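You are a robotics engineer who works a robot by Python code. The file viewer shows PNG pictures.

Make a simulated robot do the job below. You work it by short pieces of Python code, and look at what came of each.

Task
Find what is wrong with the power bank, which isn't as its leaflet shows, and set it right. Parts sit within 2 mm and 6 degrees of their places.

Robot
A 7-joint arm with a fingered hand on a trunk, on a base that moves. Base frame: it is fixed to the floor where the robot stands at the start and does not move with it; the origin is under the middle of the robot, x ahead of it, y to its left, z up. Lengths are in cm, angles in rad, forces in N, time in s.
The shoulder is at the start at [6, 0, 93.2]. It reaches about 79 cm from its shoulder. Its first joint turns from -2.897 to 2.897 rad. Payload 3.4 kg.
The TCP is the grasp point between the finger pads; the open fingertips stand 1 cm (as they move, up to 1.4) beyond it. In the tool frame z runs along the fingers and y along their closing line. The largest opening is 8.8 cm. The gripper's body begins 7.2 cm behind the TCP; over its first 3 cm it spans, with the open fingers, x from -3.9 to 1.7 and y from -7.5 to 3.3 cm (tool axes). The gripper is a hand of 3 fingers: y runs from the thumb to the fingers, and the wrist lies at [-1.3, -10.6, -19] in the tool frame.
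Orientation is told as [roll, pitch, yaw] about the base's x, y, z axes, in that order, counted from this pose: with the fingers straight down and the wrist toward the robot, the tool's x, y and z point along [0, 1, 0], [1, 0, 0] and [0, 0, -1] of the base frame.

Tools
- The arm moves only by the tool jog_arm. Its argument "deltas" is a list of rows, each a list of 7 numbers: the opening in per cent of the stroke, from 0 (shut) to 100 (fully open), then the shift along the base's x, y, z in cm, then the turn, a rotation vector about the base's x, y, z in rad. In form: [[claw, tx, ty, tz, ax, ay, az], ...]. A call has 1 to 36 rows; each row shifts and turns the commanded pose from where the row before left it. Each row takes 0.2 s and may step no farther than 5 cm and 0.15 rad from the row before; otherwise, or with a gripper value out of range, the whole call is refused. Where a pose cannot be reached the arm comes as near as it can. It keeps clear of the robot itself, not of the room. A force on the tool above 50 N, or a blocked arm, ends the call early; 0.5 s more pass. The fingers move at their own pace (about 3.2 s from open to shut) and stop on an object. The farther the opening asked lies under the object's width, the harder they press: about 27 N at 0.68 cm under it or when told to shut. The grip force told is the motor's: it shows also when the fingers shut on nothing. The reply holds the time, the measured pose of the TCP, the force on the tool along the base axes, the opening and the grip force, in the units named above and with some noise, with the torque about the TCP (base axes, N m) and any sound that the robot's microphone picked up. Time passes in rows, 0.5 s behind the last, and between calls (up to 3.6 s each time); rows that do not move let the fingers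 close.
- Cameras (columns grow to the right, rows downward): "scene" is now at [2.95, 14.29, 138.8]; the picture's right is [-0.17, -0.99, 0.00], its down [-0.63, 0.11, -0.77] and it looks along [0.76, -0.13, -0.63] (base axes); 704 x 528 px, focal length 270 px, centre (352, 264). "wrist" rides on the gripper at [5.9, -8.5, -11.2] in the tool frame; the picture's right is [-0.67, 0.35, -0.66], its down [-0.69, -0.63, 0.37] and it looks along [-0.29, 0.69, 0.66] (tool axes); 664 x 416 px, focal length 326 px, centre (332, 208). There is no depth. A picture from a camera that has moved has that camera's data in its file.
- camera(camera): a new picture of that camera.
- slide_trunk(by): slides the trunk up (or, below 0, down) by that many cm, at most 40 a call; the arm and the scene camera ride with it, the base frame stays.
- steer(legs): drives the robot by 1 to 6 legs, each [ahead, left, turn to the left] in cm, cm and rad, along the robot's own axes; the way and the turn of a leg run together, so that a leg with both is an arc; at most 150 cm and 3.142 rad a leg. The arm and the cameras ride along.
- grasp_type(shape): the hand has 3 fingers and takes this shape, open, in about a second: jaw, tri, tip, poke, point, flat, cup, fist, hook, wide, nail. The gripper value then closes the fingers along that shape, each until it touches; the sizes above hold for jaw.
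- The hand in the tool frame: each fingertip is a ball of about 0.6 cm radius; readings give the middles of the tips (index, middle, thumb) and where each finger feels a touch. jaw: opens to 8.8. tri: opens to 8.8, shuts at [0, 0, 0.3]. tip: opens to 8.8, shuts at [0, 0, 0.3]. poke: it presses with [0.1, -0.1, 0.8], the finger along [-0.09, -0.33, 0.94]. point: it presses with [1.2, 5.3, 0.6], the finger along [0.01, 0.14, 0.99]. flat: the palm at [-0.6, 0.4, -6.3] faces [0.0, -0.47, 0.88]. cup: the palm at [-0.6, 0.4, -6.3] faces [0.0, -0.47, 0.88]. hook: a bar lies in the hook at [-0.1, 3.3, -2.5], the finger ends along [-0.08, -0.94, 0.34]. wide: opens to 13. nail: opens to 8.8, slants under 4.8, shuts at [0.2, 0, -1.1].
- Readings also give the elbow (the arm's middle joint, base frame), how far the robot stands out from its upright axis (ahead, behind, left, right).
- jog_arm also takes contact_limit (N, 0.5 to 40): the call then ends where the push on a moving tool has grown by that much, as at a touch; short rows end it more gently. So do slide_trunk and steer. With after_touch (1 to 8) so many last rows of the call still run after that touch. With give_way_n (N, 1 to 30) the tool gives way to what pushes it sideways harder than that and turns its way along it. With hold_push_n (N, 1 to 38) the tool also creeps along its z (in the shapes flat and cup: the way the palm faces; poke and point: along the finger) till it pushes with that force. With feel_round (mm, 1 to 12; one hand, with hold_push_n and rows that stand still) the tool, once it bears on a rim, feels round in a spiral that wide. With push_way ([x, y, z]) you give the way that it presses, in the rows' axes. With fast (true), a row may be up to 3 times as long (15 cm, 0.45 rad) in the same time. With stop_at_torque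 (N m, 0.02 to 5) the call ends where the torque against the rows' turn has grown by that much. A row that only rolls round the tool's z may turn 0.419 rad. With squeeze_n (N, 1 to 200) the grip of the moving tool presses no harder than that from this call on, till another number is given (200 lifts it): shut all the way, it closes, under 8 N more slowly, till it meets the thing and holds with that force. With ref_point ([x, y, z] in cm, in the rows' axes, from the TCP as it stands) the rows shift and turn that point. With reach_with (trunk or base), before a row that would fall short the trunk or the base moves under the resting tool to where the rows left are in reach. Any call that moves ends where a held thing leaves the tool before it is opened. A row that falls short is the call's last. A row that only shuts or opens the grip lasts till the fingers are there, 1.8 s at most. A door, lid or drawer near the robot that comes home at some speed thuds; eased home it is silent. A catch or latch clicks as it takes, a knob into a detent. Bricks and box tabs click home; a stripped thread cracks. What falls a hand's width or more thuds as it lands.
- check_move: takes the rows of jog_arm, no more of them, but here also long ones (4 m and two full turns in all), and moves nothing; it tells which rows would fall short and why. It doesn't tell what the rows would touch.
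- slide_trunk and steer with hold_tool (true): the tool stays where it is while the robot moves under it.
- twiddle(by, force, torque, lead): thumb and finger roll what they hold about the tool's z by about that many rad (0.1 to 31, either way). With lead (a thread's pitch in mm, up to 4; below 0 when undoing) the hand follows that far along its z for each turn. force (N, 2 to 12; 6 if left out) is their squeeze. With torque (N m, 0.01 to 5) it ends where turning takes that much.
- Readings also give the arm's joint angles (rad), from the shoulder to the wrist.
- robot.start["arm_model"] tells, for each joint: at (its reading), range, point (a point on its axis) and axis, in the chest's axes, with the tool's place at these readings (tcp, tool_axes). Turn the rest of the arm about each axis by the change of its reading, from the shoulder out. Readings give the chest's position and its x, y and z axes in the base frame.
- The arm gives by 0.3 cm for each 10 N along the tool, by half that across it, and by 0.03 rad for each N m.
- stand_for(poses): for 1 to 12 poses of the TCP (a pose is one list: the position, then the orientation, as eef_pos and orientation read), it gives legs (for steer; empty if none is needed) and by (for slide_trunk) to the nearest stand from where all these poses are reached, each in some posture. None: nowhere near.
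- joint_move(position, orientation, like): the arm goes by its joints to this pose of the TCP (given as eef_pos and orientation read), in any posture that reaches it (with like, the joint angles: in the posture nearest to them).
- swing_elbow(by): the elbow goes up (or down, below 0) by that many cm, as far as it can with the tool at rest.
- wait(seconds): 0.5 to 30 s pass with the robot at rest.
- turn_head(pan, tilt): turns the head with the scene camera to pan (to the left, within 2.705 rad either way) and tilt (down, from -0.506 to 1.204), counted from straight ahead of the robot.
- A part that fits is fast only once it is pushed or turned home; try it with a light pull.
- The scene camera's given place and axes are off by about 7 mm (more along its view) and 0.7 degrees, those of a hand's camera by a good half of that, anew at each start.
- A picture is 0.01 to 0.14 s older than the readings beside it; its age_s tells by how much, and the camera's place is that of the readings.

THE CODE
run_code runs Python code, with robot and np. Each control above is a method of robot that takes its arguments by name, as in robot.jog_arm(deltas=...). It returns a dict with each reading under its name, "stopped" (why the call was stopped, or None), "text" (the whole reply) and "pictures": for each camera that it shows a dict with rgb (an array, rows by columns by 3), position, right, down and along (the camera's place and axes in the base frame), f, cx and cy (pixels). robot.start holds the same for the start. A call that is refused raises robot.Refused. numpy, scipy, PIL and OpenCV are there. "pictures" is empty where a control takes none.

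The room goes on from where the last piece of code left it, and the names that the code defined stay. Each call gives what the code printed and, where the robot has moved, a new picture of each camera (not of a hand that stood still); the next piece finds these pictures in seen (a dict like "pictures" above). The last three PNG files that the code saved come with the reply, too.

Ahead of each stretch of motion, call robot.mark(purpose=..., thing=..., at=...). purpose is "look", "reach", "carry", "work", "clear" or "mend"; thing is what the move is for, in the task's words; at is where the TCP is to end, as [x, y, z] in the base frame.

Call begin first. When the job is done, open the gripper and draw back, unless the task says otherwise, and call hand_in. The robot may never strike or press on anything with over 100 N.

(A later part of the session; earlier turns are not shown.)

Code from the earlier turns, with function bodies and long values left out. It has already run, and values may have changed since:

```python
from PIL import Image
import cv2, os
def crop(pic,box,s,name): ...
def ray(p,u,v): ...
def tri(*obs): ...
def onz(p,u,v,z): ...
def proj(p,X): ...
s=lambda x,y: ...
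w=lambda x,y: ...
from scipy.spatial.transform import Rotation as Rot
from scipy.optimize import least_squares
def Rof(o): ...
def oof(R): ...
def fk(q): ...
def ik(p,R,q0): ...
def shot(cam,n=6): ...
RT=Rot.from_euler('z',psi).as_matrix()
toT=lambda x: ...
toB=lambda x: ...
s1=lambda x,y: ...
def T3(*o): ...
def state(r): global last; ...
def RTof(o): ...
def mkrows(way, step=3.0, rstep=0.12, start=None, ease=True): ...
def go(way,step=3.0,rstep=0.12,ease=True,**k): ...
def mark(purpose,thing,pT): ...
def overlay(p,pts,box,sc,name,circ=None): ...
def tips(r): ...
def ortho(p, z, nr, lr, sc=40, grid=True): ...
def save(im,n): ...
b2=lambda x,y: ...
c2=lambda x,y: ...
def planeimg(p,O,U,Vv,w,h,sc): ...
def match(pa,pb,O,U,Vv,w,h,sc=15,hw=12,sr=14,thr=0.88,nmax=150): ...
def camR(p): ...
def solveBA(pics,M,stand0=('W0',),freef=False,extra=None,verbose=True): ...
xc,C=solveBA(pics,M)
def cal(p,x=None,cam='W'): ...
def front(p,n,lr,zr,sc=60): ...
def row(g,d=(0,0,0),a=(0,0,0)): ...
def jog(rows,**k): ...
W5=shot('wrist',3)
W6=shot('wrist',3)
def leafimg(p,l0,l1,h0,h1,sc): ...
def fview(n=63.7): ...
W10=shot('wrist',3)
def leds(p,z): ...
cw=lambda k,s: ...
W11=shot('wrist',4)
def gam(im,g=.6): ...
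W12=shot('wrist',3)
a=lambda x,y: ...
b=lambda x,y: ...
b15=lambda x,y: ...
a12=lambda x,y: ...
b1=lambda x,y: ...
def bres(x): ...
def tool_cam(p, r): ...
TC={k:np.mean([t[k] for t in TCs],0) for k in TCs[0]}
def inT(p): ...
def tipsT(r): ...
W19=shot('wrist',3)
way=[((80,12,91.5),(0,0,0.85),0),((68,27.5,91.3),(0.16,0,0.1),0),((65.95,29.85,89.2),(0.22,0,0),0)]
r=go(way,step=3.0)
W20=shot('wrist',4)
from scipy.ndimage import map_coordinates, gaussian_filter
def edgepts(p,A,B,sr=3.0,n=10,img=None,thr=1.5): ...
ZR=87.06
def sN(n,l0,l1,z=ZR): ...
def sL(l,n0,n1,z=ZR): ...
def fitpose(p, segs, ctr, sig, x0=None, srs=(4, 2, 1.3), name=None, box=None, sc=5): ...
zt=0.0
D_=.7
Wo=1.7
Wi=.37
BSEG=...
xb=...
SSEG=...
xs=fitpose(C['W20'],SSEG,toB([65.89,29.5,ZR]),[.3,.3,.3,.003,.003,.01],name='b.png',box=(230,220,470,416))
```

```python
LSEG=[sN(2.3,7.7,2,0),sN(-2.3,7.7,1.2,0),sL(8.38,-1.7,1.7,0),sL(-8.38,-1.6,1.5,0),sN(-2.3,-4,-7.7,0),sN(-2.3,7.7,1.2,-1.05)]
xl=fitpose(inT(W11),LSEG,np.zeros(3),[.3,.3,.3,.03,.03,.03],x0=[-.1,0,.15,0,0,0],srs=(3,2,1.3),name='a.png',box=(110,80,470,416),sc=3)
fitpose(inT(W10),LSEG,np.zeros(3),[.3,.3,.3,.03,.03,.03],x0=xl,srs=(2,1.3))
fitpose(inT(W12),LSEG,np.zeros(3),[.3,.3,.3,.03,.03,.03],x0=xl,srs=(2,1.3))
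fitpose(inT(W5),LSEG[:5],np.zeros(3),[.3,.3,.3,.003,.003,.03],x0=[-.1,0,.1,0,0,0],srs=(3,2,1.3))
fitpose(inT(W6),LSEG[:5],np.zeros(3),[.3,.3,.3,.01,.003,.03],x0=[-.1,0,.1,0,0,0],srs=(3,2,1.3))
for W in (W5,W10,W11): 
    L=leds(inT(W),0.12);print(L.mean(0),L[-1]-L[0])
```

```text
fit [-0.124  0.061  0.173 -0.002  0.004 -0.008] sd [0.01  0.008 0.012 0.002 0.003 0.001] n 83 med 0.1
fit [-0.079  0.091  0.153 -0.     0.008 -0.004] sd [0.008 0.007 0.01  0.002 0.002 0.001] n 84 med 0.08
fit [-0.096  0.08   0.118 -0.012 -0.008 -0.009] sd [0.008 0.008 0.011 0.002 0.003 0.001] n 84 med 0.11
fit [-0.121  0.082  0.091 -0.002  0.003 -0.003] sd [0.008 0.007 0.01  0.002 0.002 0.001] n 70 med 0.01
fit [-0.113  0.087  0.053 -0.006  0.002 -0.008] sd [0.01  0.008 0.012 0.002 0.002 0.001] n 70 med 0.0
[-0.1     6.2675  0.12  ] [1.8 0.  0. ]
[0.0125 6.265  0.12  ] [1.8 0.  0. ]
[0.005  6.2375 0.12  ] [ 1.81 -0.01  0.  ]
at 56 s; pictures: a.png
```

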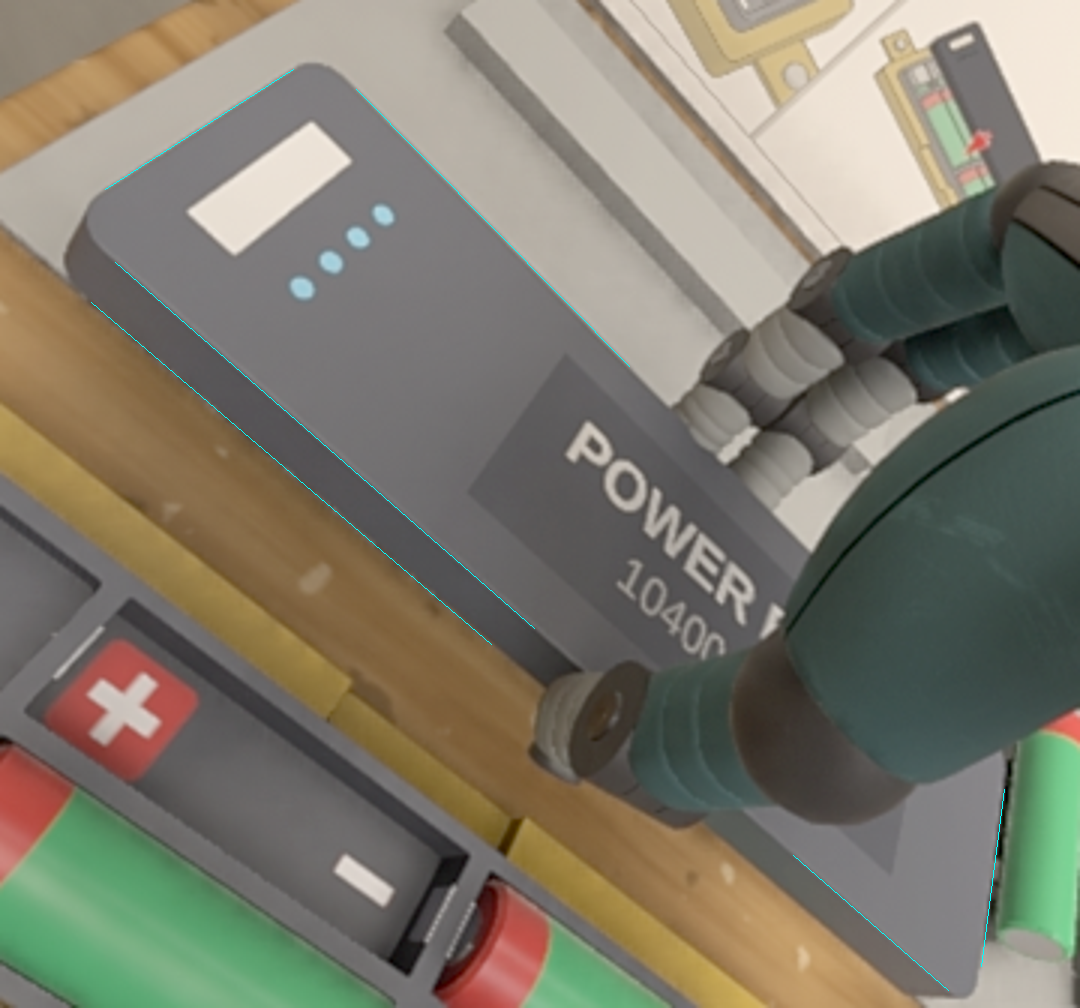

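```python
RTC=camR(TC);SC=toB([65.89,29.5,ZR])
def tool_in_shell(p,xs,ctr=SC):
    Rw=camR(p)@RTC.T;tw=p['position']-Rw@TC['position']   # riding frame -> base
    Q=Rot.from_rotvec(RT@xs[3:]).as_matrix().T
    return RT.T@(Q@(tw-ctr-RT@xs[:3])+ctr),RT.T@Q@Rw@RT
BC=np.array([-0.03,-0.135,-0.045])
def bcorn(BC=BC,Rb=np.eye(3)): return np.array([[1.93,-1.29,-.81],[-1.93,-1.29,-.81],[1.93,.69,-.81],[-1.93,.69,-.81]])@Rb.T+BC
BAY=np.array([[67.86,28.48,ZR],[63.92,28.48,ZR],[67.86,30.545,ZR],[63.92,30.545,ZR]])
t,R=tool_in_shell(C['W20'],xs);print(t,Rot.from_matrix(R).as_euler('xyz'));print(bcorn()@R.T+t-BAY)
Rg=Rot.from_euler('xyz',[0.22,0.045,0.0]).as_matrix()
tg=BAY[0]+[-0.13,0.17,0.2]-Rg@bcorn()[0];print(tg)
d=tg-t;a_=Rot.from_matrix(Rg@R.T).as_rotvec()
r=jog([row(0,d*k,a_*k) for k in(.4,.35,.25)])
W21=shot('wrist',3);C['W21']=cal(W21)
SSEG=[sL(30.965,64.3,67.4),sN(67.92,27.9,27.0),sN(68.19,28,27.0),sN(63.59,26.5,20),sN(63.83,25.5,22.2),sL(21.53,66.1,66.6),sL(21.1,64,65.6),sN(65.74,20.8,19)]
xs=fitpose(C['W21'],SSEG,SC,[.3,.3,.08,.003,.003,.01],x0=xs,name='b.png',box=(230,190,500,416))
t,R=tool_in_shell(C['W21'],xs);print(t,Rot.from_matrix(R).as_euler('xyz'));print(bcorn()@R.T+t-BAY)
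```

```text
[65.9059 29.8348 89.2293] [0.2201 0.0062 0.006 ]
[[-0.0541  0.1622  1.012 ]
 [ 0.026   0.1392  1.036 ]
 [-0.0629  0.0294  1.4443]
 [ 0.0172  0.0064  1.4682]]
[65.8834 29.8541 88.4897]
T [65.97 29.91 88.34] [ 0.216  0.039 -0.   ] F [ 0.1  -0.28 -0.6 ] M [0.02 0.02 0.05] open 3.47 grip 5.1 stop None
    fingertips: [[0.03, 2.3, 0.3], [-0.74, -0.17, -4.86], [-0.01, -2.43, 0.24]]
    touch: [[0.04, 1.91, 0.24], -, [0.08, -1.97, 0.26]]
    joint angles: [0.55, -0.403, 0.658, 2.349, 0.656, 0.555, -0.244]
    joints allow a turn about the tool's z of: [0.175, -3.84]
fit [ 0.095  0.156  0.029 -0.006  0.009 -0.005] sd [0.015 0.006 0.024 0.002 0.002 0.002] n 60 med 0.21
[65.9463 29.7302 88.3593] [0.2217 0.0308 0.0056]
[[-0.0432  0.0585  0.094 ]
 [ 0.0387  0.037   0.2127]
 [-0.0406 -0.075   0.5292]
 [ 0.0413 -0.0965  0.6479]]
at 57 s; pictures: scene, wrist, b.png
```

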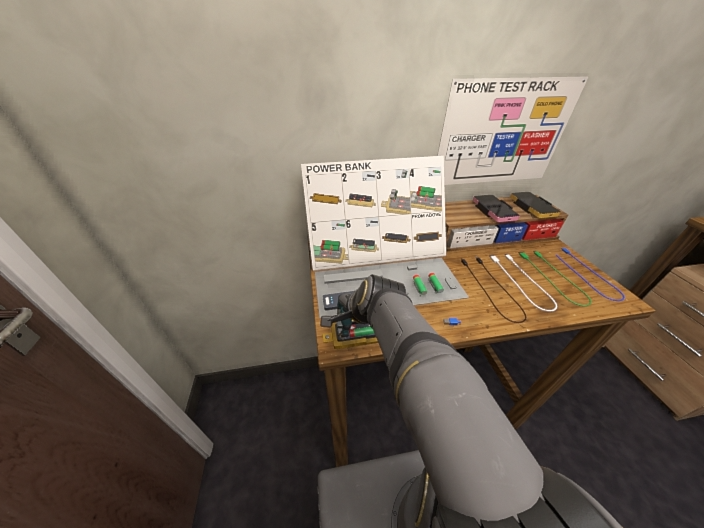

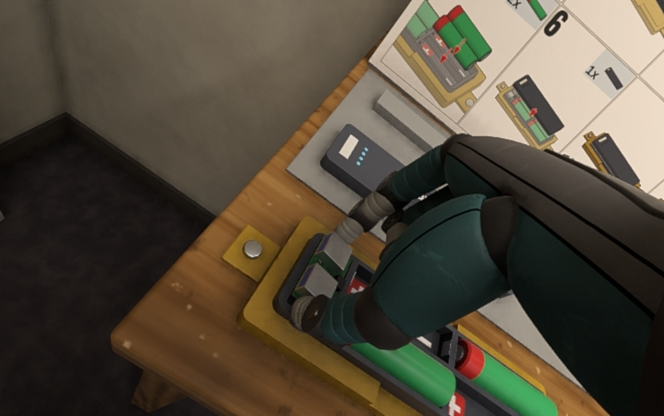

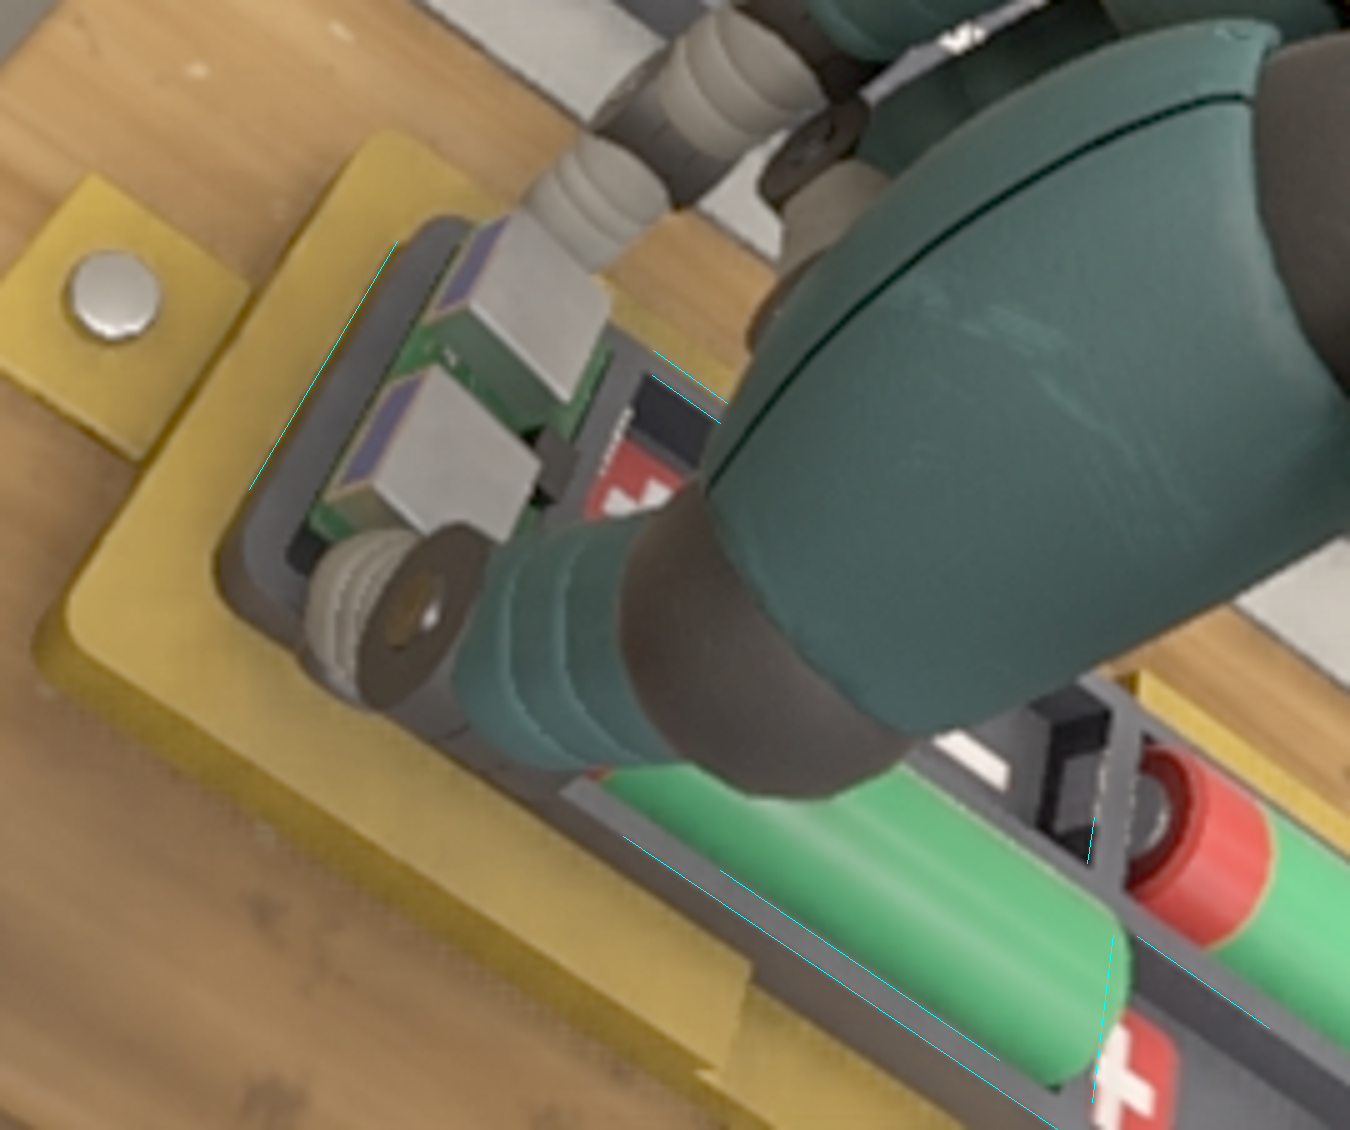

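```python
SSEG=[sL(30.545,63.98,64.3),sN(63.92,30.45,30.25),sN(67.92,27.9,27.1),sN(68.19,28.3,27.1),sN(63.59,26.5,20),sN(63.83,25.5,22.2),sL(21.53,66.1,66.45),sL(21.53,67.5,67.85),sN(65.74,20.8,19),sN(63.84,20.8,19.6),sL(28.115,67.5,67.85)]
xs=fitpose(C['W21'],SSEG,SC,[.3,.3,.08,.002,.002,.005],x0=[0,.1,0,0,0,0],srs=(3,2,1.3),name='b.png',box=(230,190,500,416))
t,R=tool_in_shell(C['W21'],xs);print(t,Rot.from_matrix(R).as_euler('xyz'));print(bcorn()@R.T+t-BAY)
save(gam(ortho(C['W21'],87.06,(62,70),(20,33),95)),'a.png')
```

```text
fit [ 0.146 -0.01  -0.068 -0.     0.001 -0.002] sd [0.013 0.01  0.022 0.002 0.002 0.001] n 54 med 0.2
[65.9048 29.9023 88.4551] [0.2163 0.038  0.0025]
[[-0.0969  0.2188  0.1828]
 [-0.0141  0.209   0.3295]
 [-0.0856  0.0877  0.6075]
 [-0.0028  0.0779  0.7542]]
at 57 s; pictures: b.png, a.png
```

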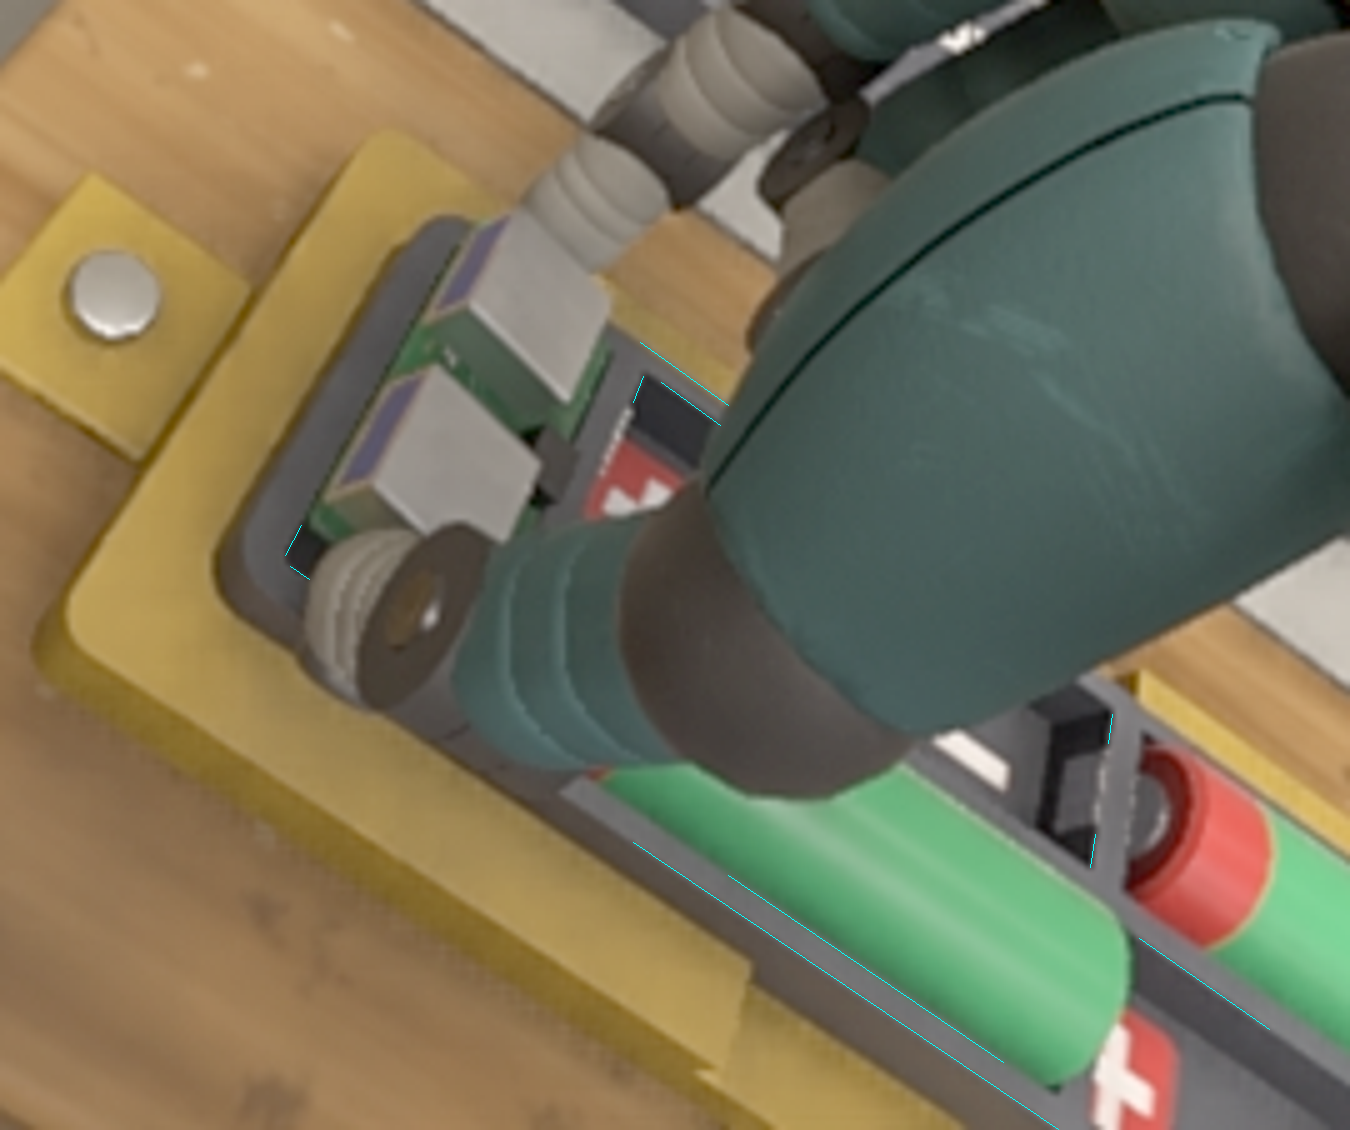

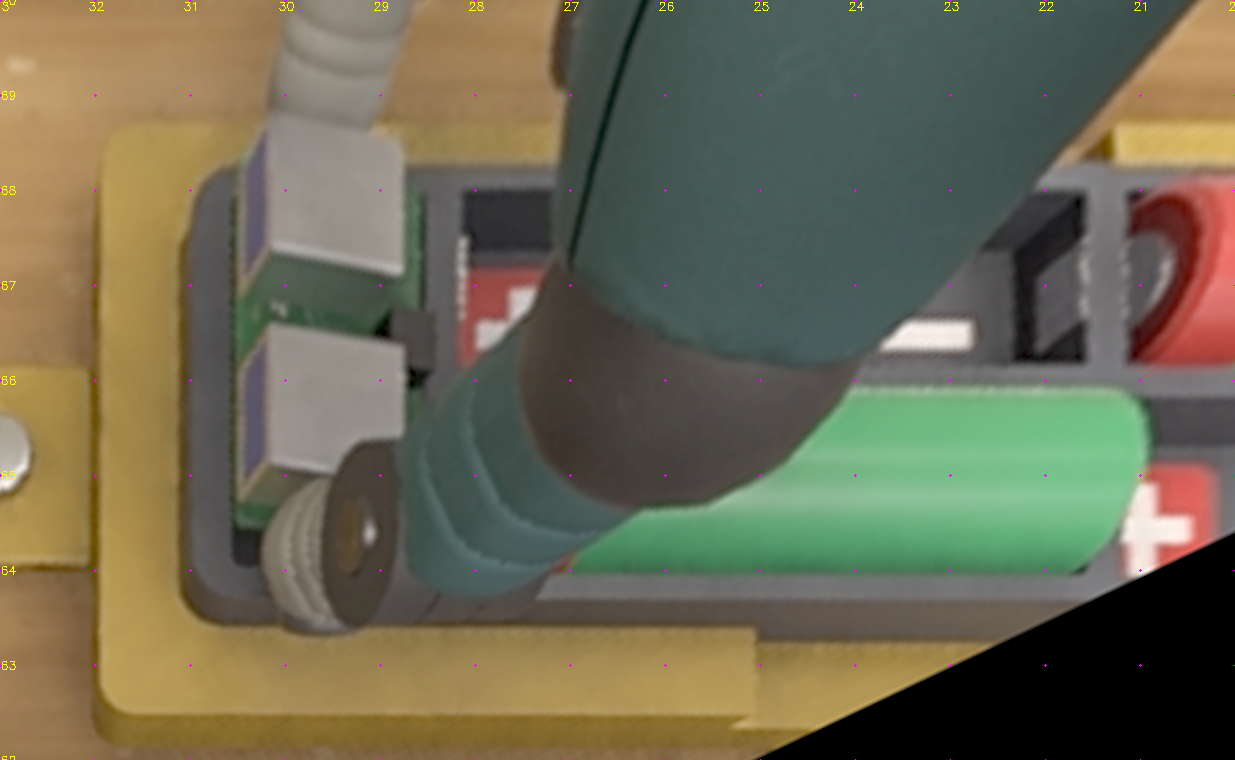

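```python
r=jog([row(0,(0,-0.03,-0.15)),row(0,(0,-0.03,-0.15)),row(0,(0.07,-0.08,-0.02)),row(0,(0,-0.03,-0.08),(0,-0.02,0)),row(0,(0,0,-0.1),(0,-0.02,0))]+[row(0)]*3)
W22=shot('wrist',3);C['W22']=cal(W22)
xs=fitpose(C['W22'],SSEG[2:],SC,[.3,.3,.08,.002,.002,.005],x0=[0.05,.05,0,0,0,0],srs=(3,2,1.3),name='b.png',box=(230,190,500,416))
t,R=tool_in_shell(C['W22'],xs);print(t,Rot.from_matrix(R).as_euler('xyz'));print(bcorn()@R.T+t-BAY)
xb3=fitpose(inT(W22),BSEG,np.zeros(3),[.3,.3,.3,.1,.02,.02],x0=xb,srs=(2,1.3))
save(gam(ortho(C['W22'],87.06,(62,70),(25,33),130)),'a.png')
```

```text
T [65.95 29.68 87.88] [ 0.218 -0.001 -0.001] F [0.34 0.55 1.3 ] M [0.04 0.   0.  ] open 3.47 grip 4.4 stop None
    mean force: [0.03, 0.61, 0.2]
    fingertips: [[0.03, 2.3, 0.3], [-0.74, -0.17, -4.86], [-0.01, -2.43, 0.24]]
    touch: [[0.01, 1.88, 0.35], -, [0.04, -1.97, 0.26]]
    joint angles: [0.511, -0.412, 0.623, 2.391, 0.705, 0.496, -0.3]
    joints allow a turn about the tool's z of: [0.175, -3.84]
fit [ 0.108  0.023  0.002 -0.    -0.001  0.004] sd [0.021 0.029 0.032 0.002 0.002 0.002] n 45 med 0.35
[65.8114 29.559  87.9349] [ 0.2192  0.0001 -0.004 ]
[[-0.1536 -0.1337 -0.2697]
 [-0.0736 -0.1181 -0.2692]
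 [-0.1458 -0.2661  0.1608]
 [-0.0657 -0.2505  0.1612]]
fit [ 0.055 -0.15  -0.151 -0.006 -0.011  0.002] sd [0.029 0.023 0.039 0.021 0.01  0.006] n 39 med 0.13
at 59 s; pictures: scene, wrist, b.png, a.png
```

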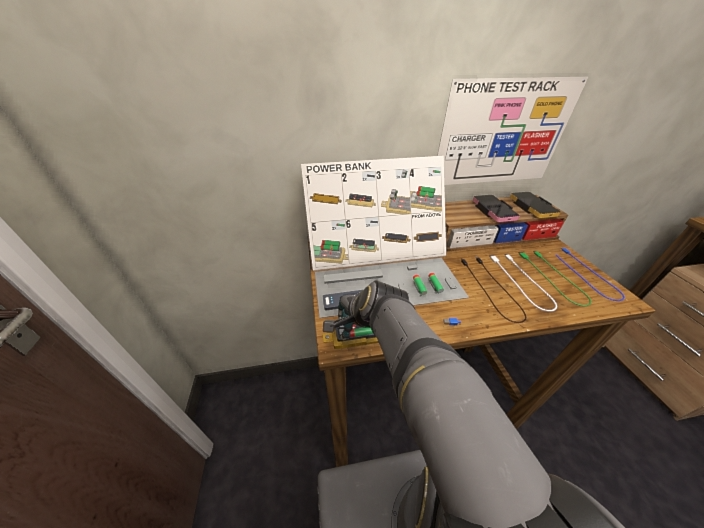

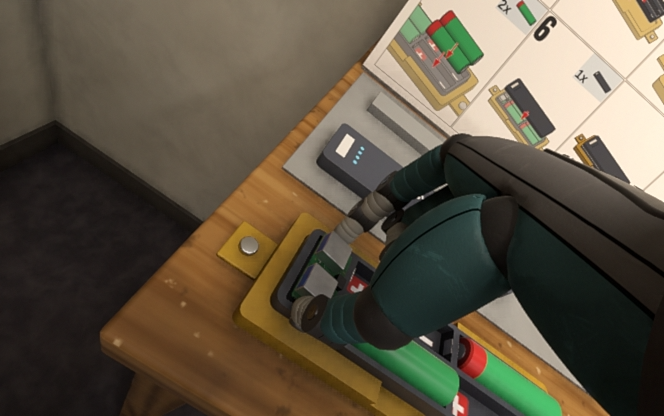

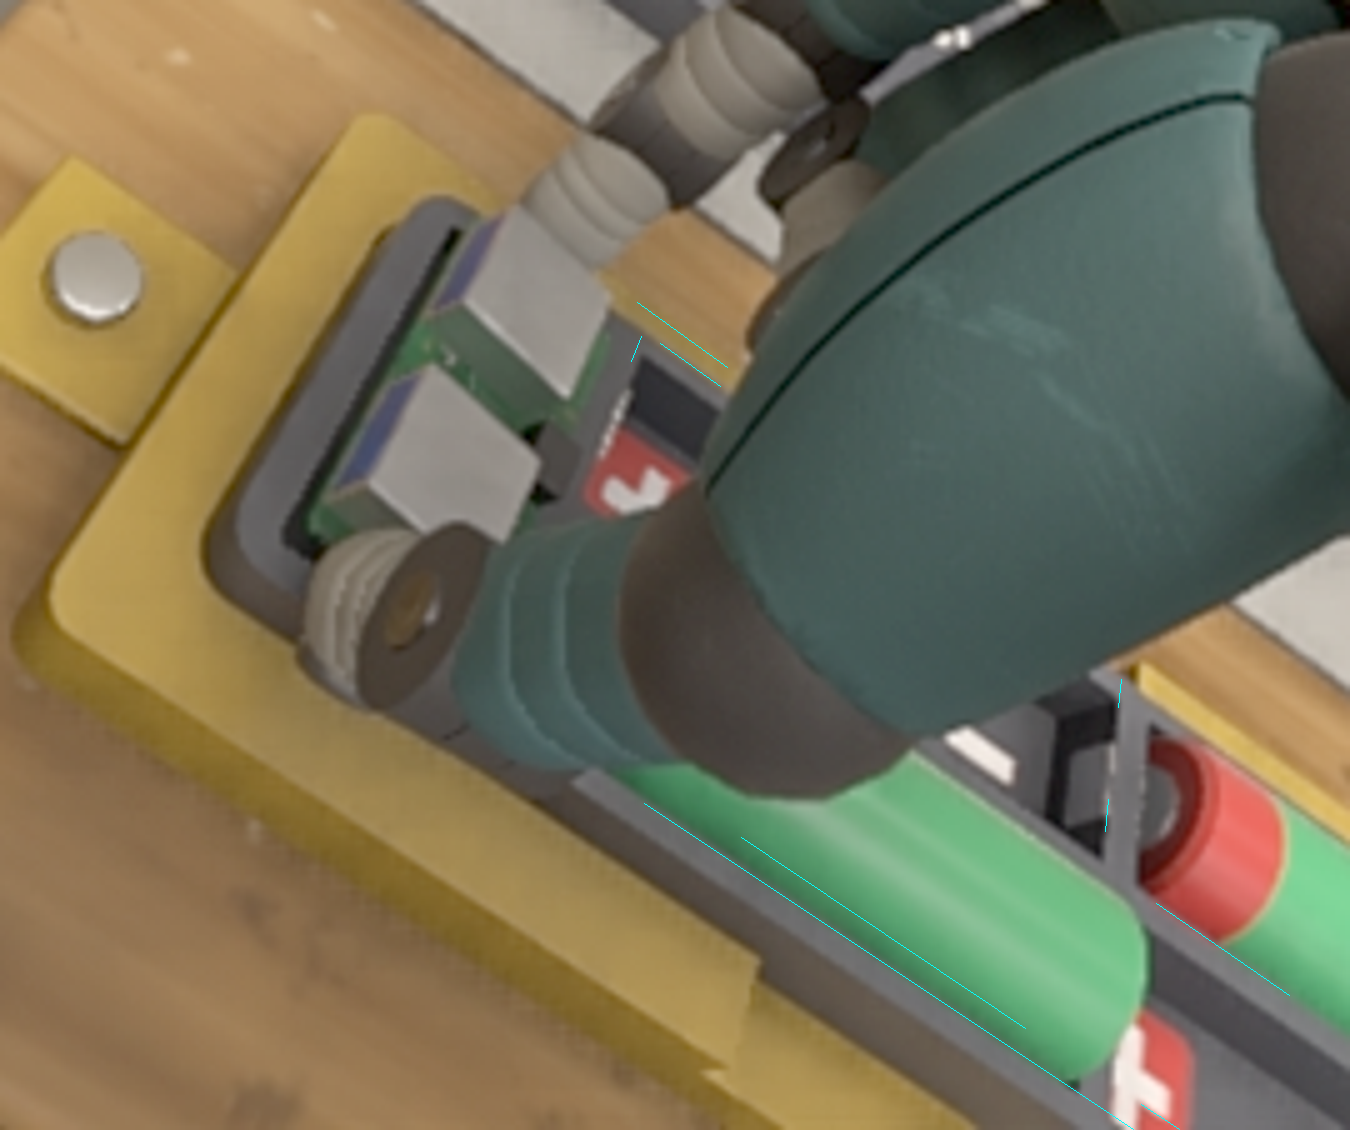

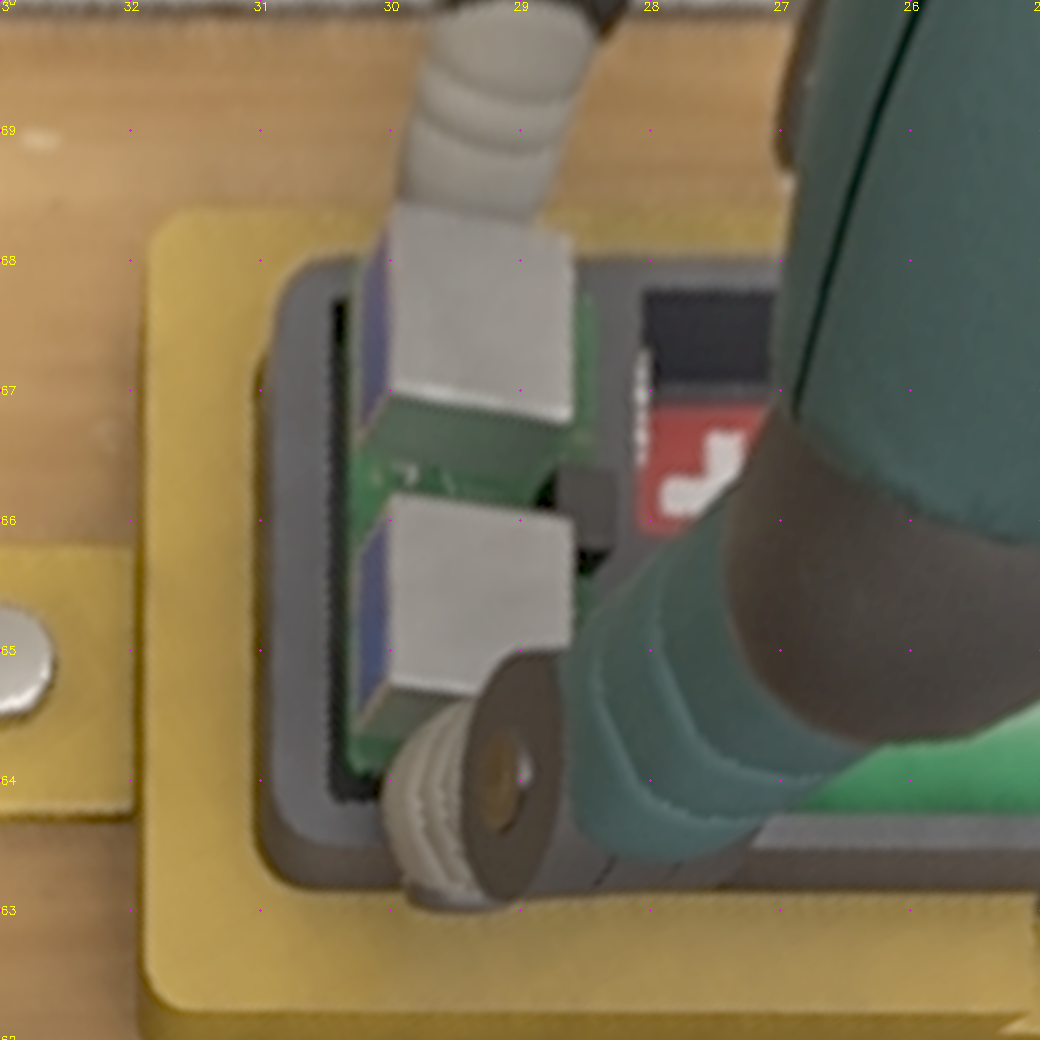

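```python
r=jog([row(0,(0,0.03,-0.07),(-0.04,0,0))]*3+[row(0,(0,0,-0.06))]+[row(0)]*3)
W23=shot('wrist',3);C['W23']=cal(W23)
def fitshell(p,segs,ctr=SC,name=None,box=(230,190,500,416),rng=(-.2,-.1,0,.1,.2)):
    I=gam(p['rgb'],.6).astype(float);G=np.sqrt(sum(gaussian_filter(I[...,c],.8,order=o)**2 for c in range(3) for o in((0,1),(1,0))));G=np.minimum(G,12)
    X=np.concatenate([A+(B-A)*np.linspace(0,1,8)[:,None] for A,B in segs]);best=None
    for dn in np.arange(-.4,.41,.02):
        for dl in np.arange(-.4,.41,.02):
            uv=proj(p,X+toB([dn,dl,0]))-.5;sc_=map_coordinates(G,[uv[:,1],uv[:,0]],order=1).mean()
            if best is None or sc_>best[0]: best=(sc_,dn,dl)
    return fitpose(p,segs,ctr,[.3,.3,.08,.002,.002,.005],x0=[best[1],best[2],0,0,0,0],srs=(2,1.3),name=name,box=box)
xs=fitshell(C['W23'],SSEG[2:],name='b.png')
t,R=tool_in_shell(C['W23'],xs);print(t,Rot.from_matrix(R).as_euler('xyz'));print(bcorn()@R.T+t-BAY)
xb3=fitpose(inT(W23),BSEG,np.zeros(3),[.3,.3,.3,.1,.02,.02],x0=xb3,srs=(2,1.3))
save(gam(ortho(C['W23'],87.06,(62,70),(25,33),130)),'a.png')
```

```text
T [65.99 29.76 87.69] [ 0.099 -0.004  0.001] F [0.71 0.68 3.3 ] M [-0.01 -0.01 -0.01] open 3.44 grip 5.1 stop None
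    mean force: [0.41, 0.78, 2.3]
    fingertips: [[0.03, 2.3, 0.3], [-0.74, -0.17, -4.86], [0.14, -2.49, 0.25]]
    touch: [[-0.03, 1.8, 0.44], -, [0.02, -2.04, 0.29]]
    joint angles: [0.607, -0.452, 0.777, 2.367, 0.564, 0.496, -0.164]
    joints allow a turn about the tool's z of: [0.0, -3.84]
fit [-0.013 -0.022 -0.029  0.     0.001 -0.004] sd [0.017 0.017 0.023 0.002 0.002 0.002] n 48 med 0.21
[65.9342 29.8412 87.8322] [ 0.1003 -0.0044  0.0061]
[[-0.0134  0.0405 -0.2127]
 [ 0.0667  0.0171 -0.2299]
 [-0.0262 -0.0545 -0.0145]
 [ 0.0539 -0.0779 -0.0317]]
fit [-0.15   0.025  0.111 -0.038  0.001 -0.003] sd [0.027 0.022 0.037 0.02  0.01  0.005] n 39 med 0.15
at 60 s; pictures: scene, wrist, b.png, a.png
```

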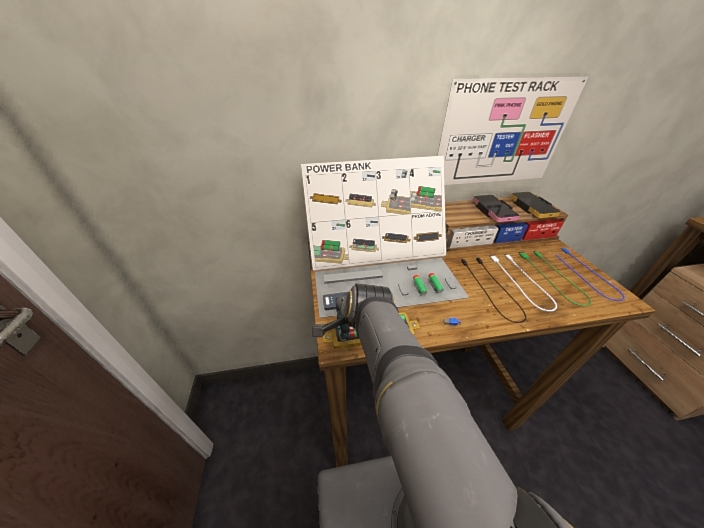

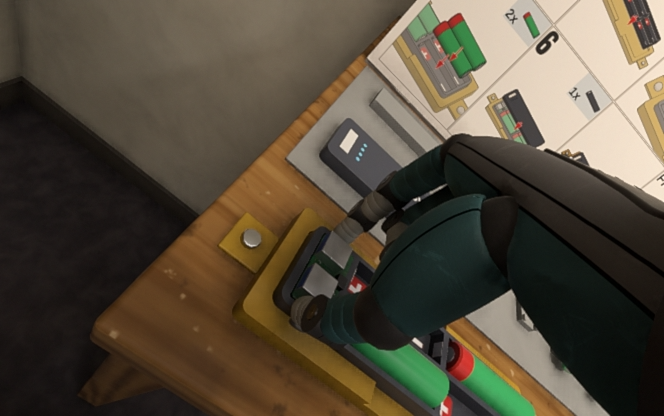

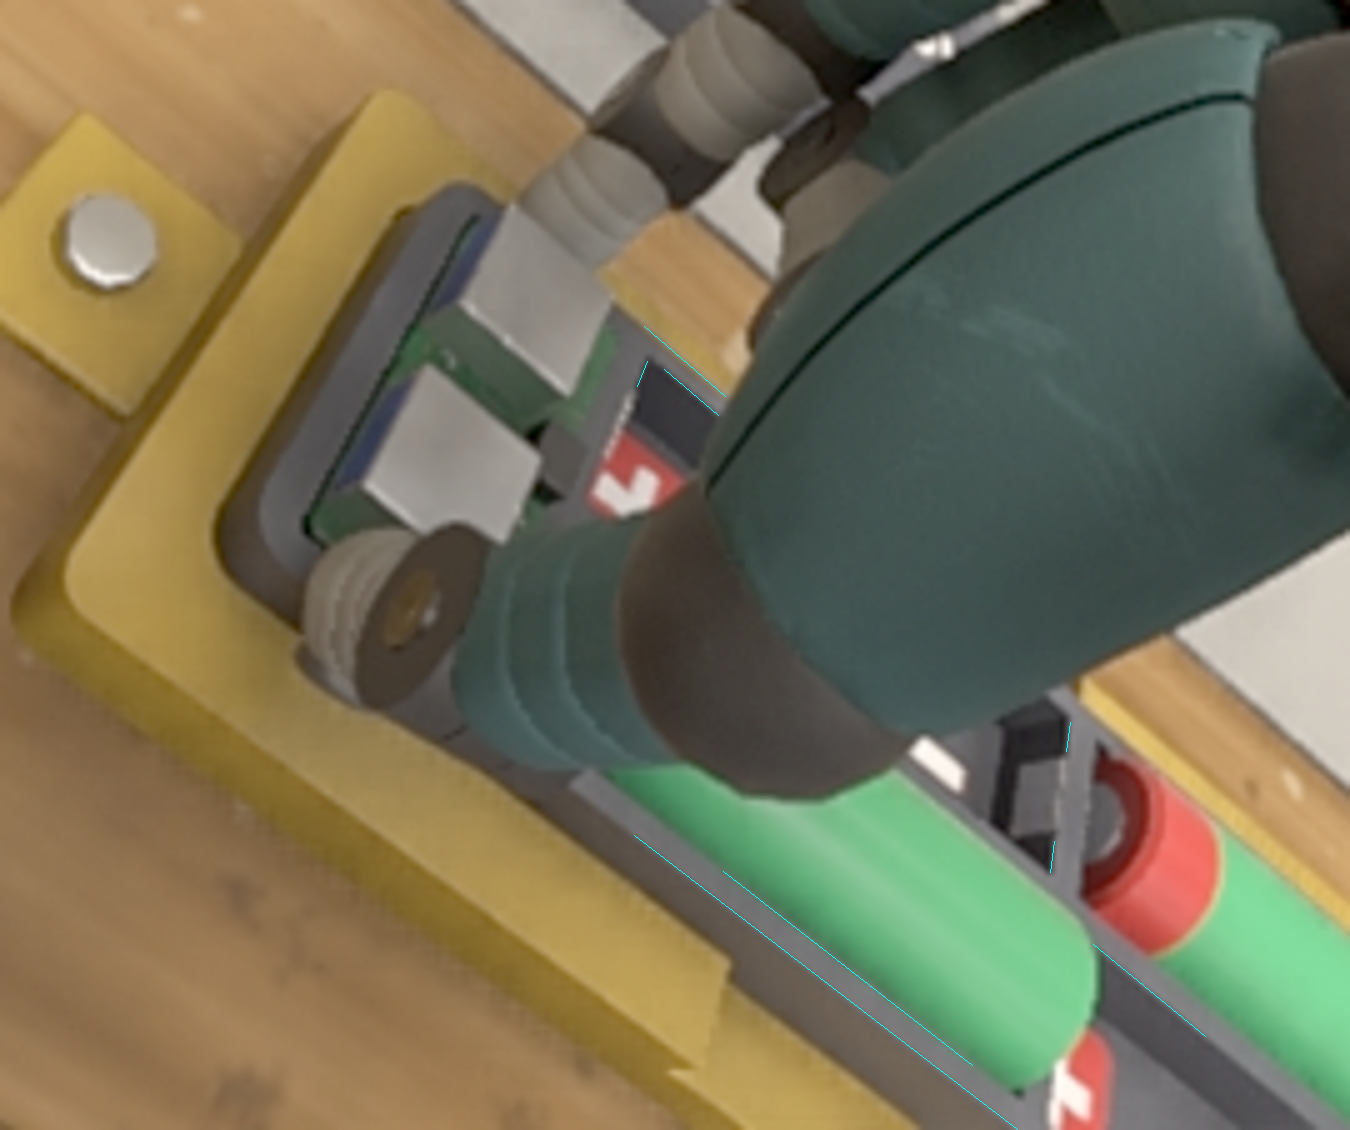

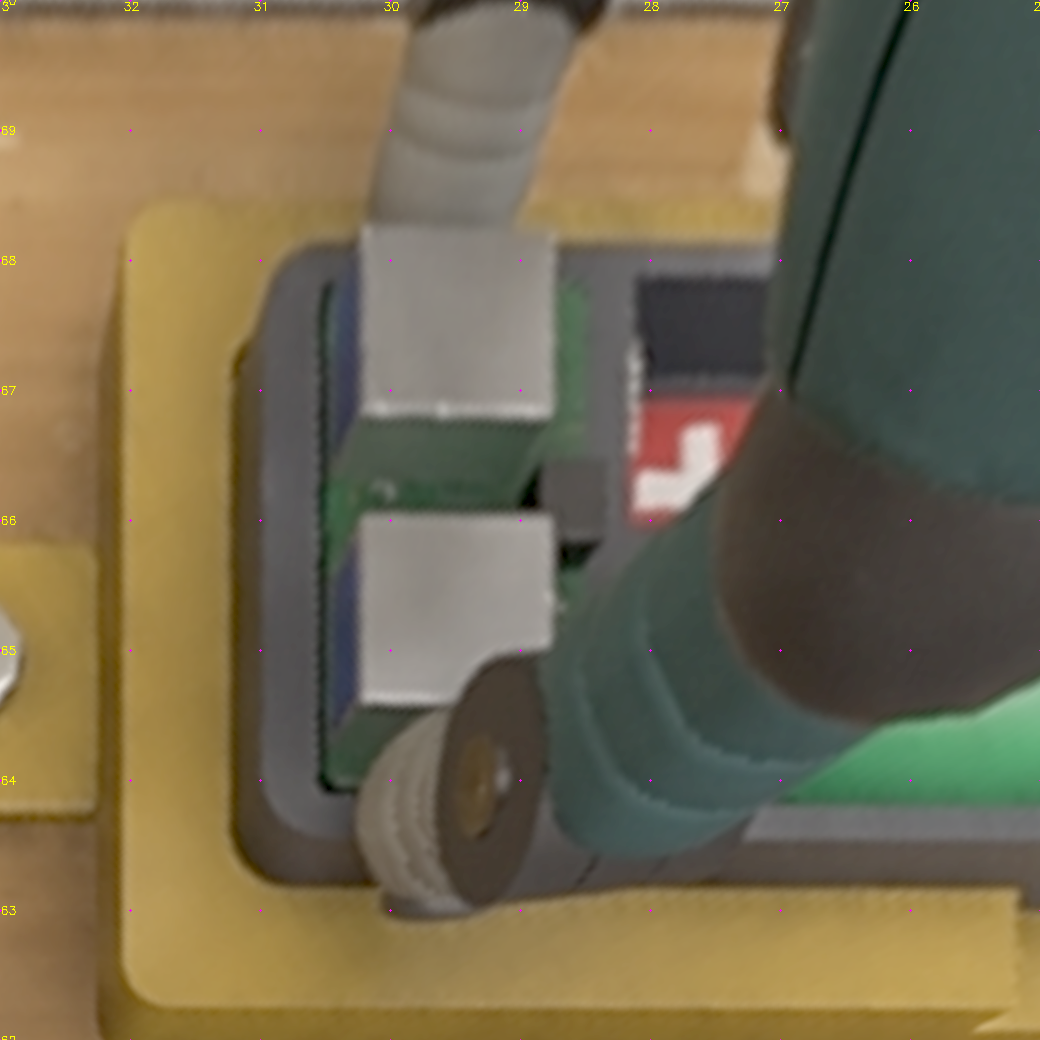

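```python
mark('clear','board',(66.0,29.8,88.0))
r=jog([row(52,(0,0,0.08)),row(52,(0,0,0.06)),row(52),row(52)])
W24=shot('wrist',3);C['W24']=cal(W24)
xs=fitshell(C['W24'],SSEG[2:],name='b.png')
def inshell(p,xs,ctr=SC):
    Q=Rot.from_rotvec(RT@xs[3:]).as_matrix().T
    return dict(p,position=Q@(p['position']-ctr-RT@xs[:3])+ctr,right=Q@p['right'],down=Q@p['down'],along=Q@p['along'])
save(gam(ortho(inshell(C['W24'],xs),87.5,(62,70),(25,33),130)),'a.png')
```

```text
T [66.03 29.75 87.74] [ 0.1   -0.002  0.001] F [ 0.3  -0.53  1.  ] M [-0.03 -0.   -0.01] open 4.59 grip 0.1 stop None
    mean force: [0.05, -0.1, 0.27]
    fingertips: [[-0.04, 2.95, 0.45], [-0.68, -0.29, -4.01], [-0.02, -3.03, 0.28]]
    joint angles: [0.609, -0.452, 0.777, 2.363, 0.564, 0.497, -0.162]
    joints allow a turn about the tool's z of: [0.0, -3.84]
fit [ 0.067 -0.109  0.036 -0.     0.001 -0.005] sd [0.017 0.017 0.023 0.002 0.002 0.002] n 47 med 0.2
at 62 s; pictures: scene, wrist, b.png, a.png
```

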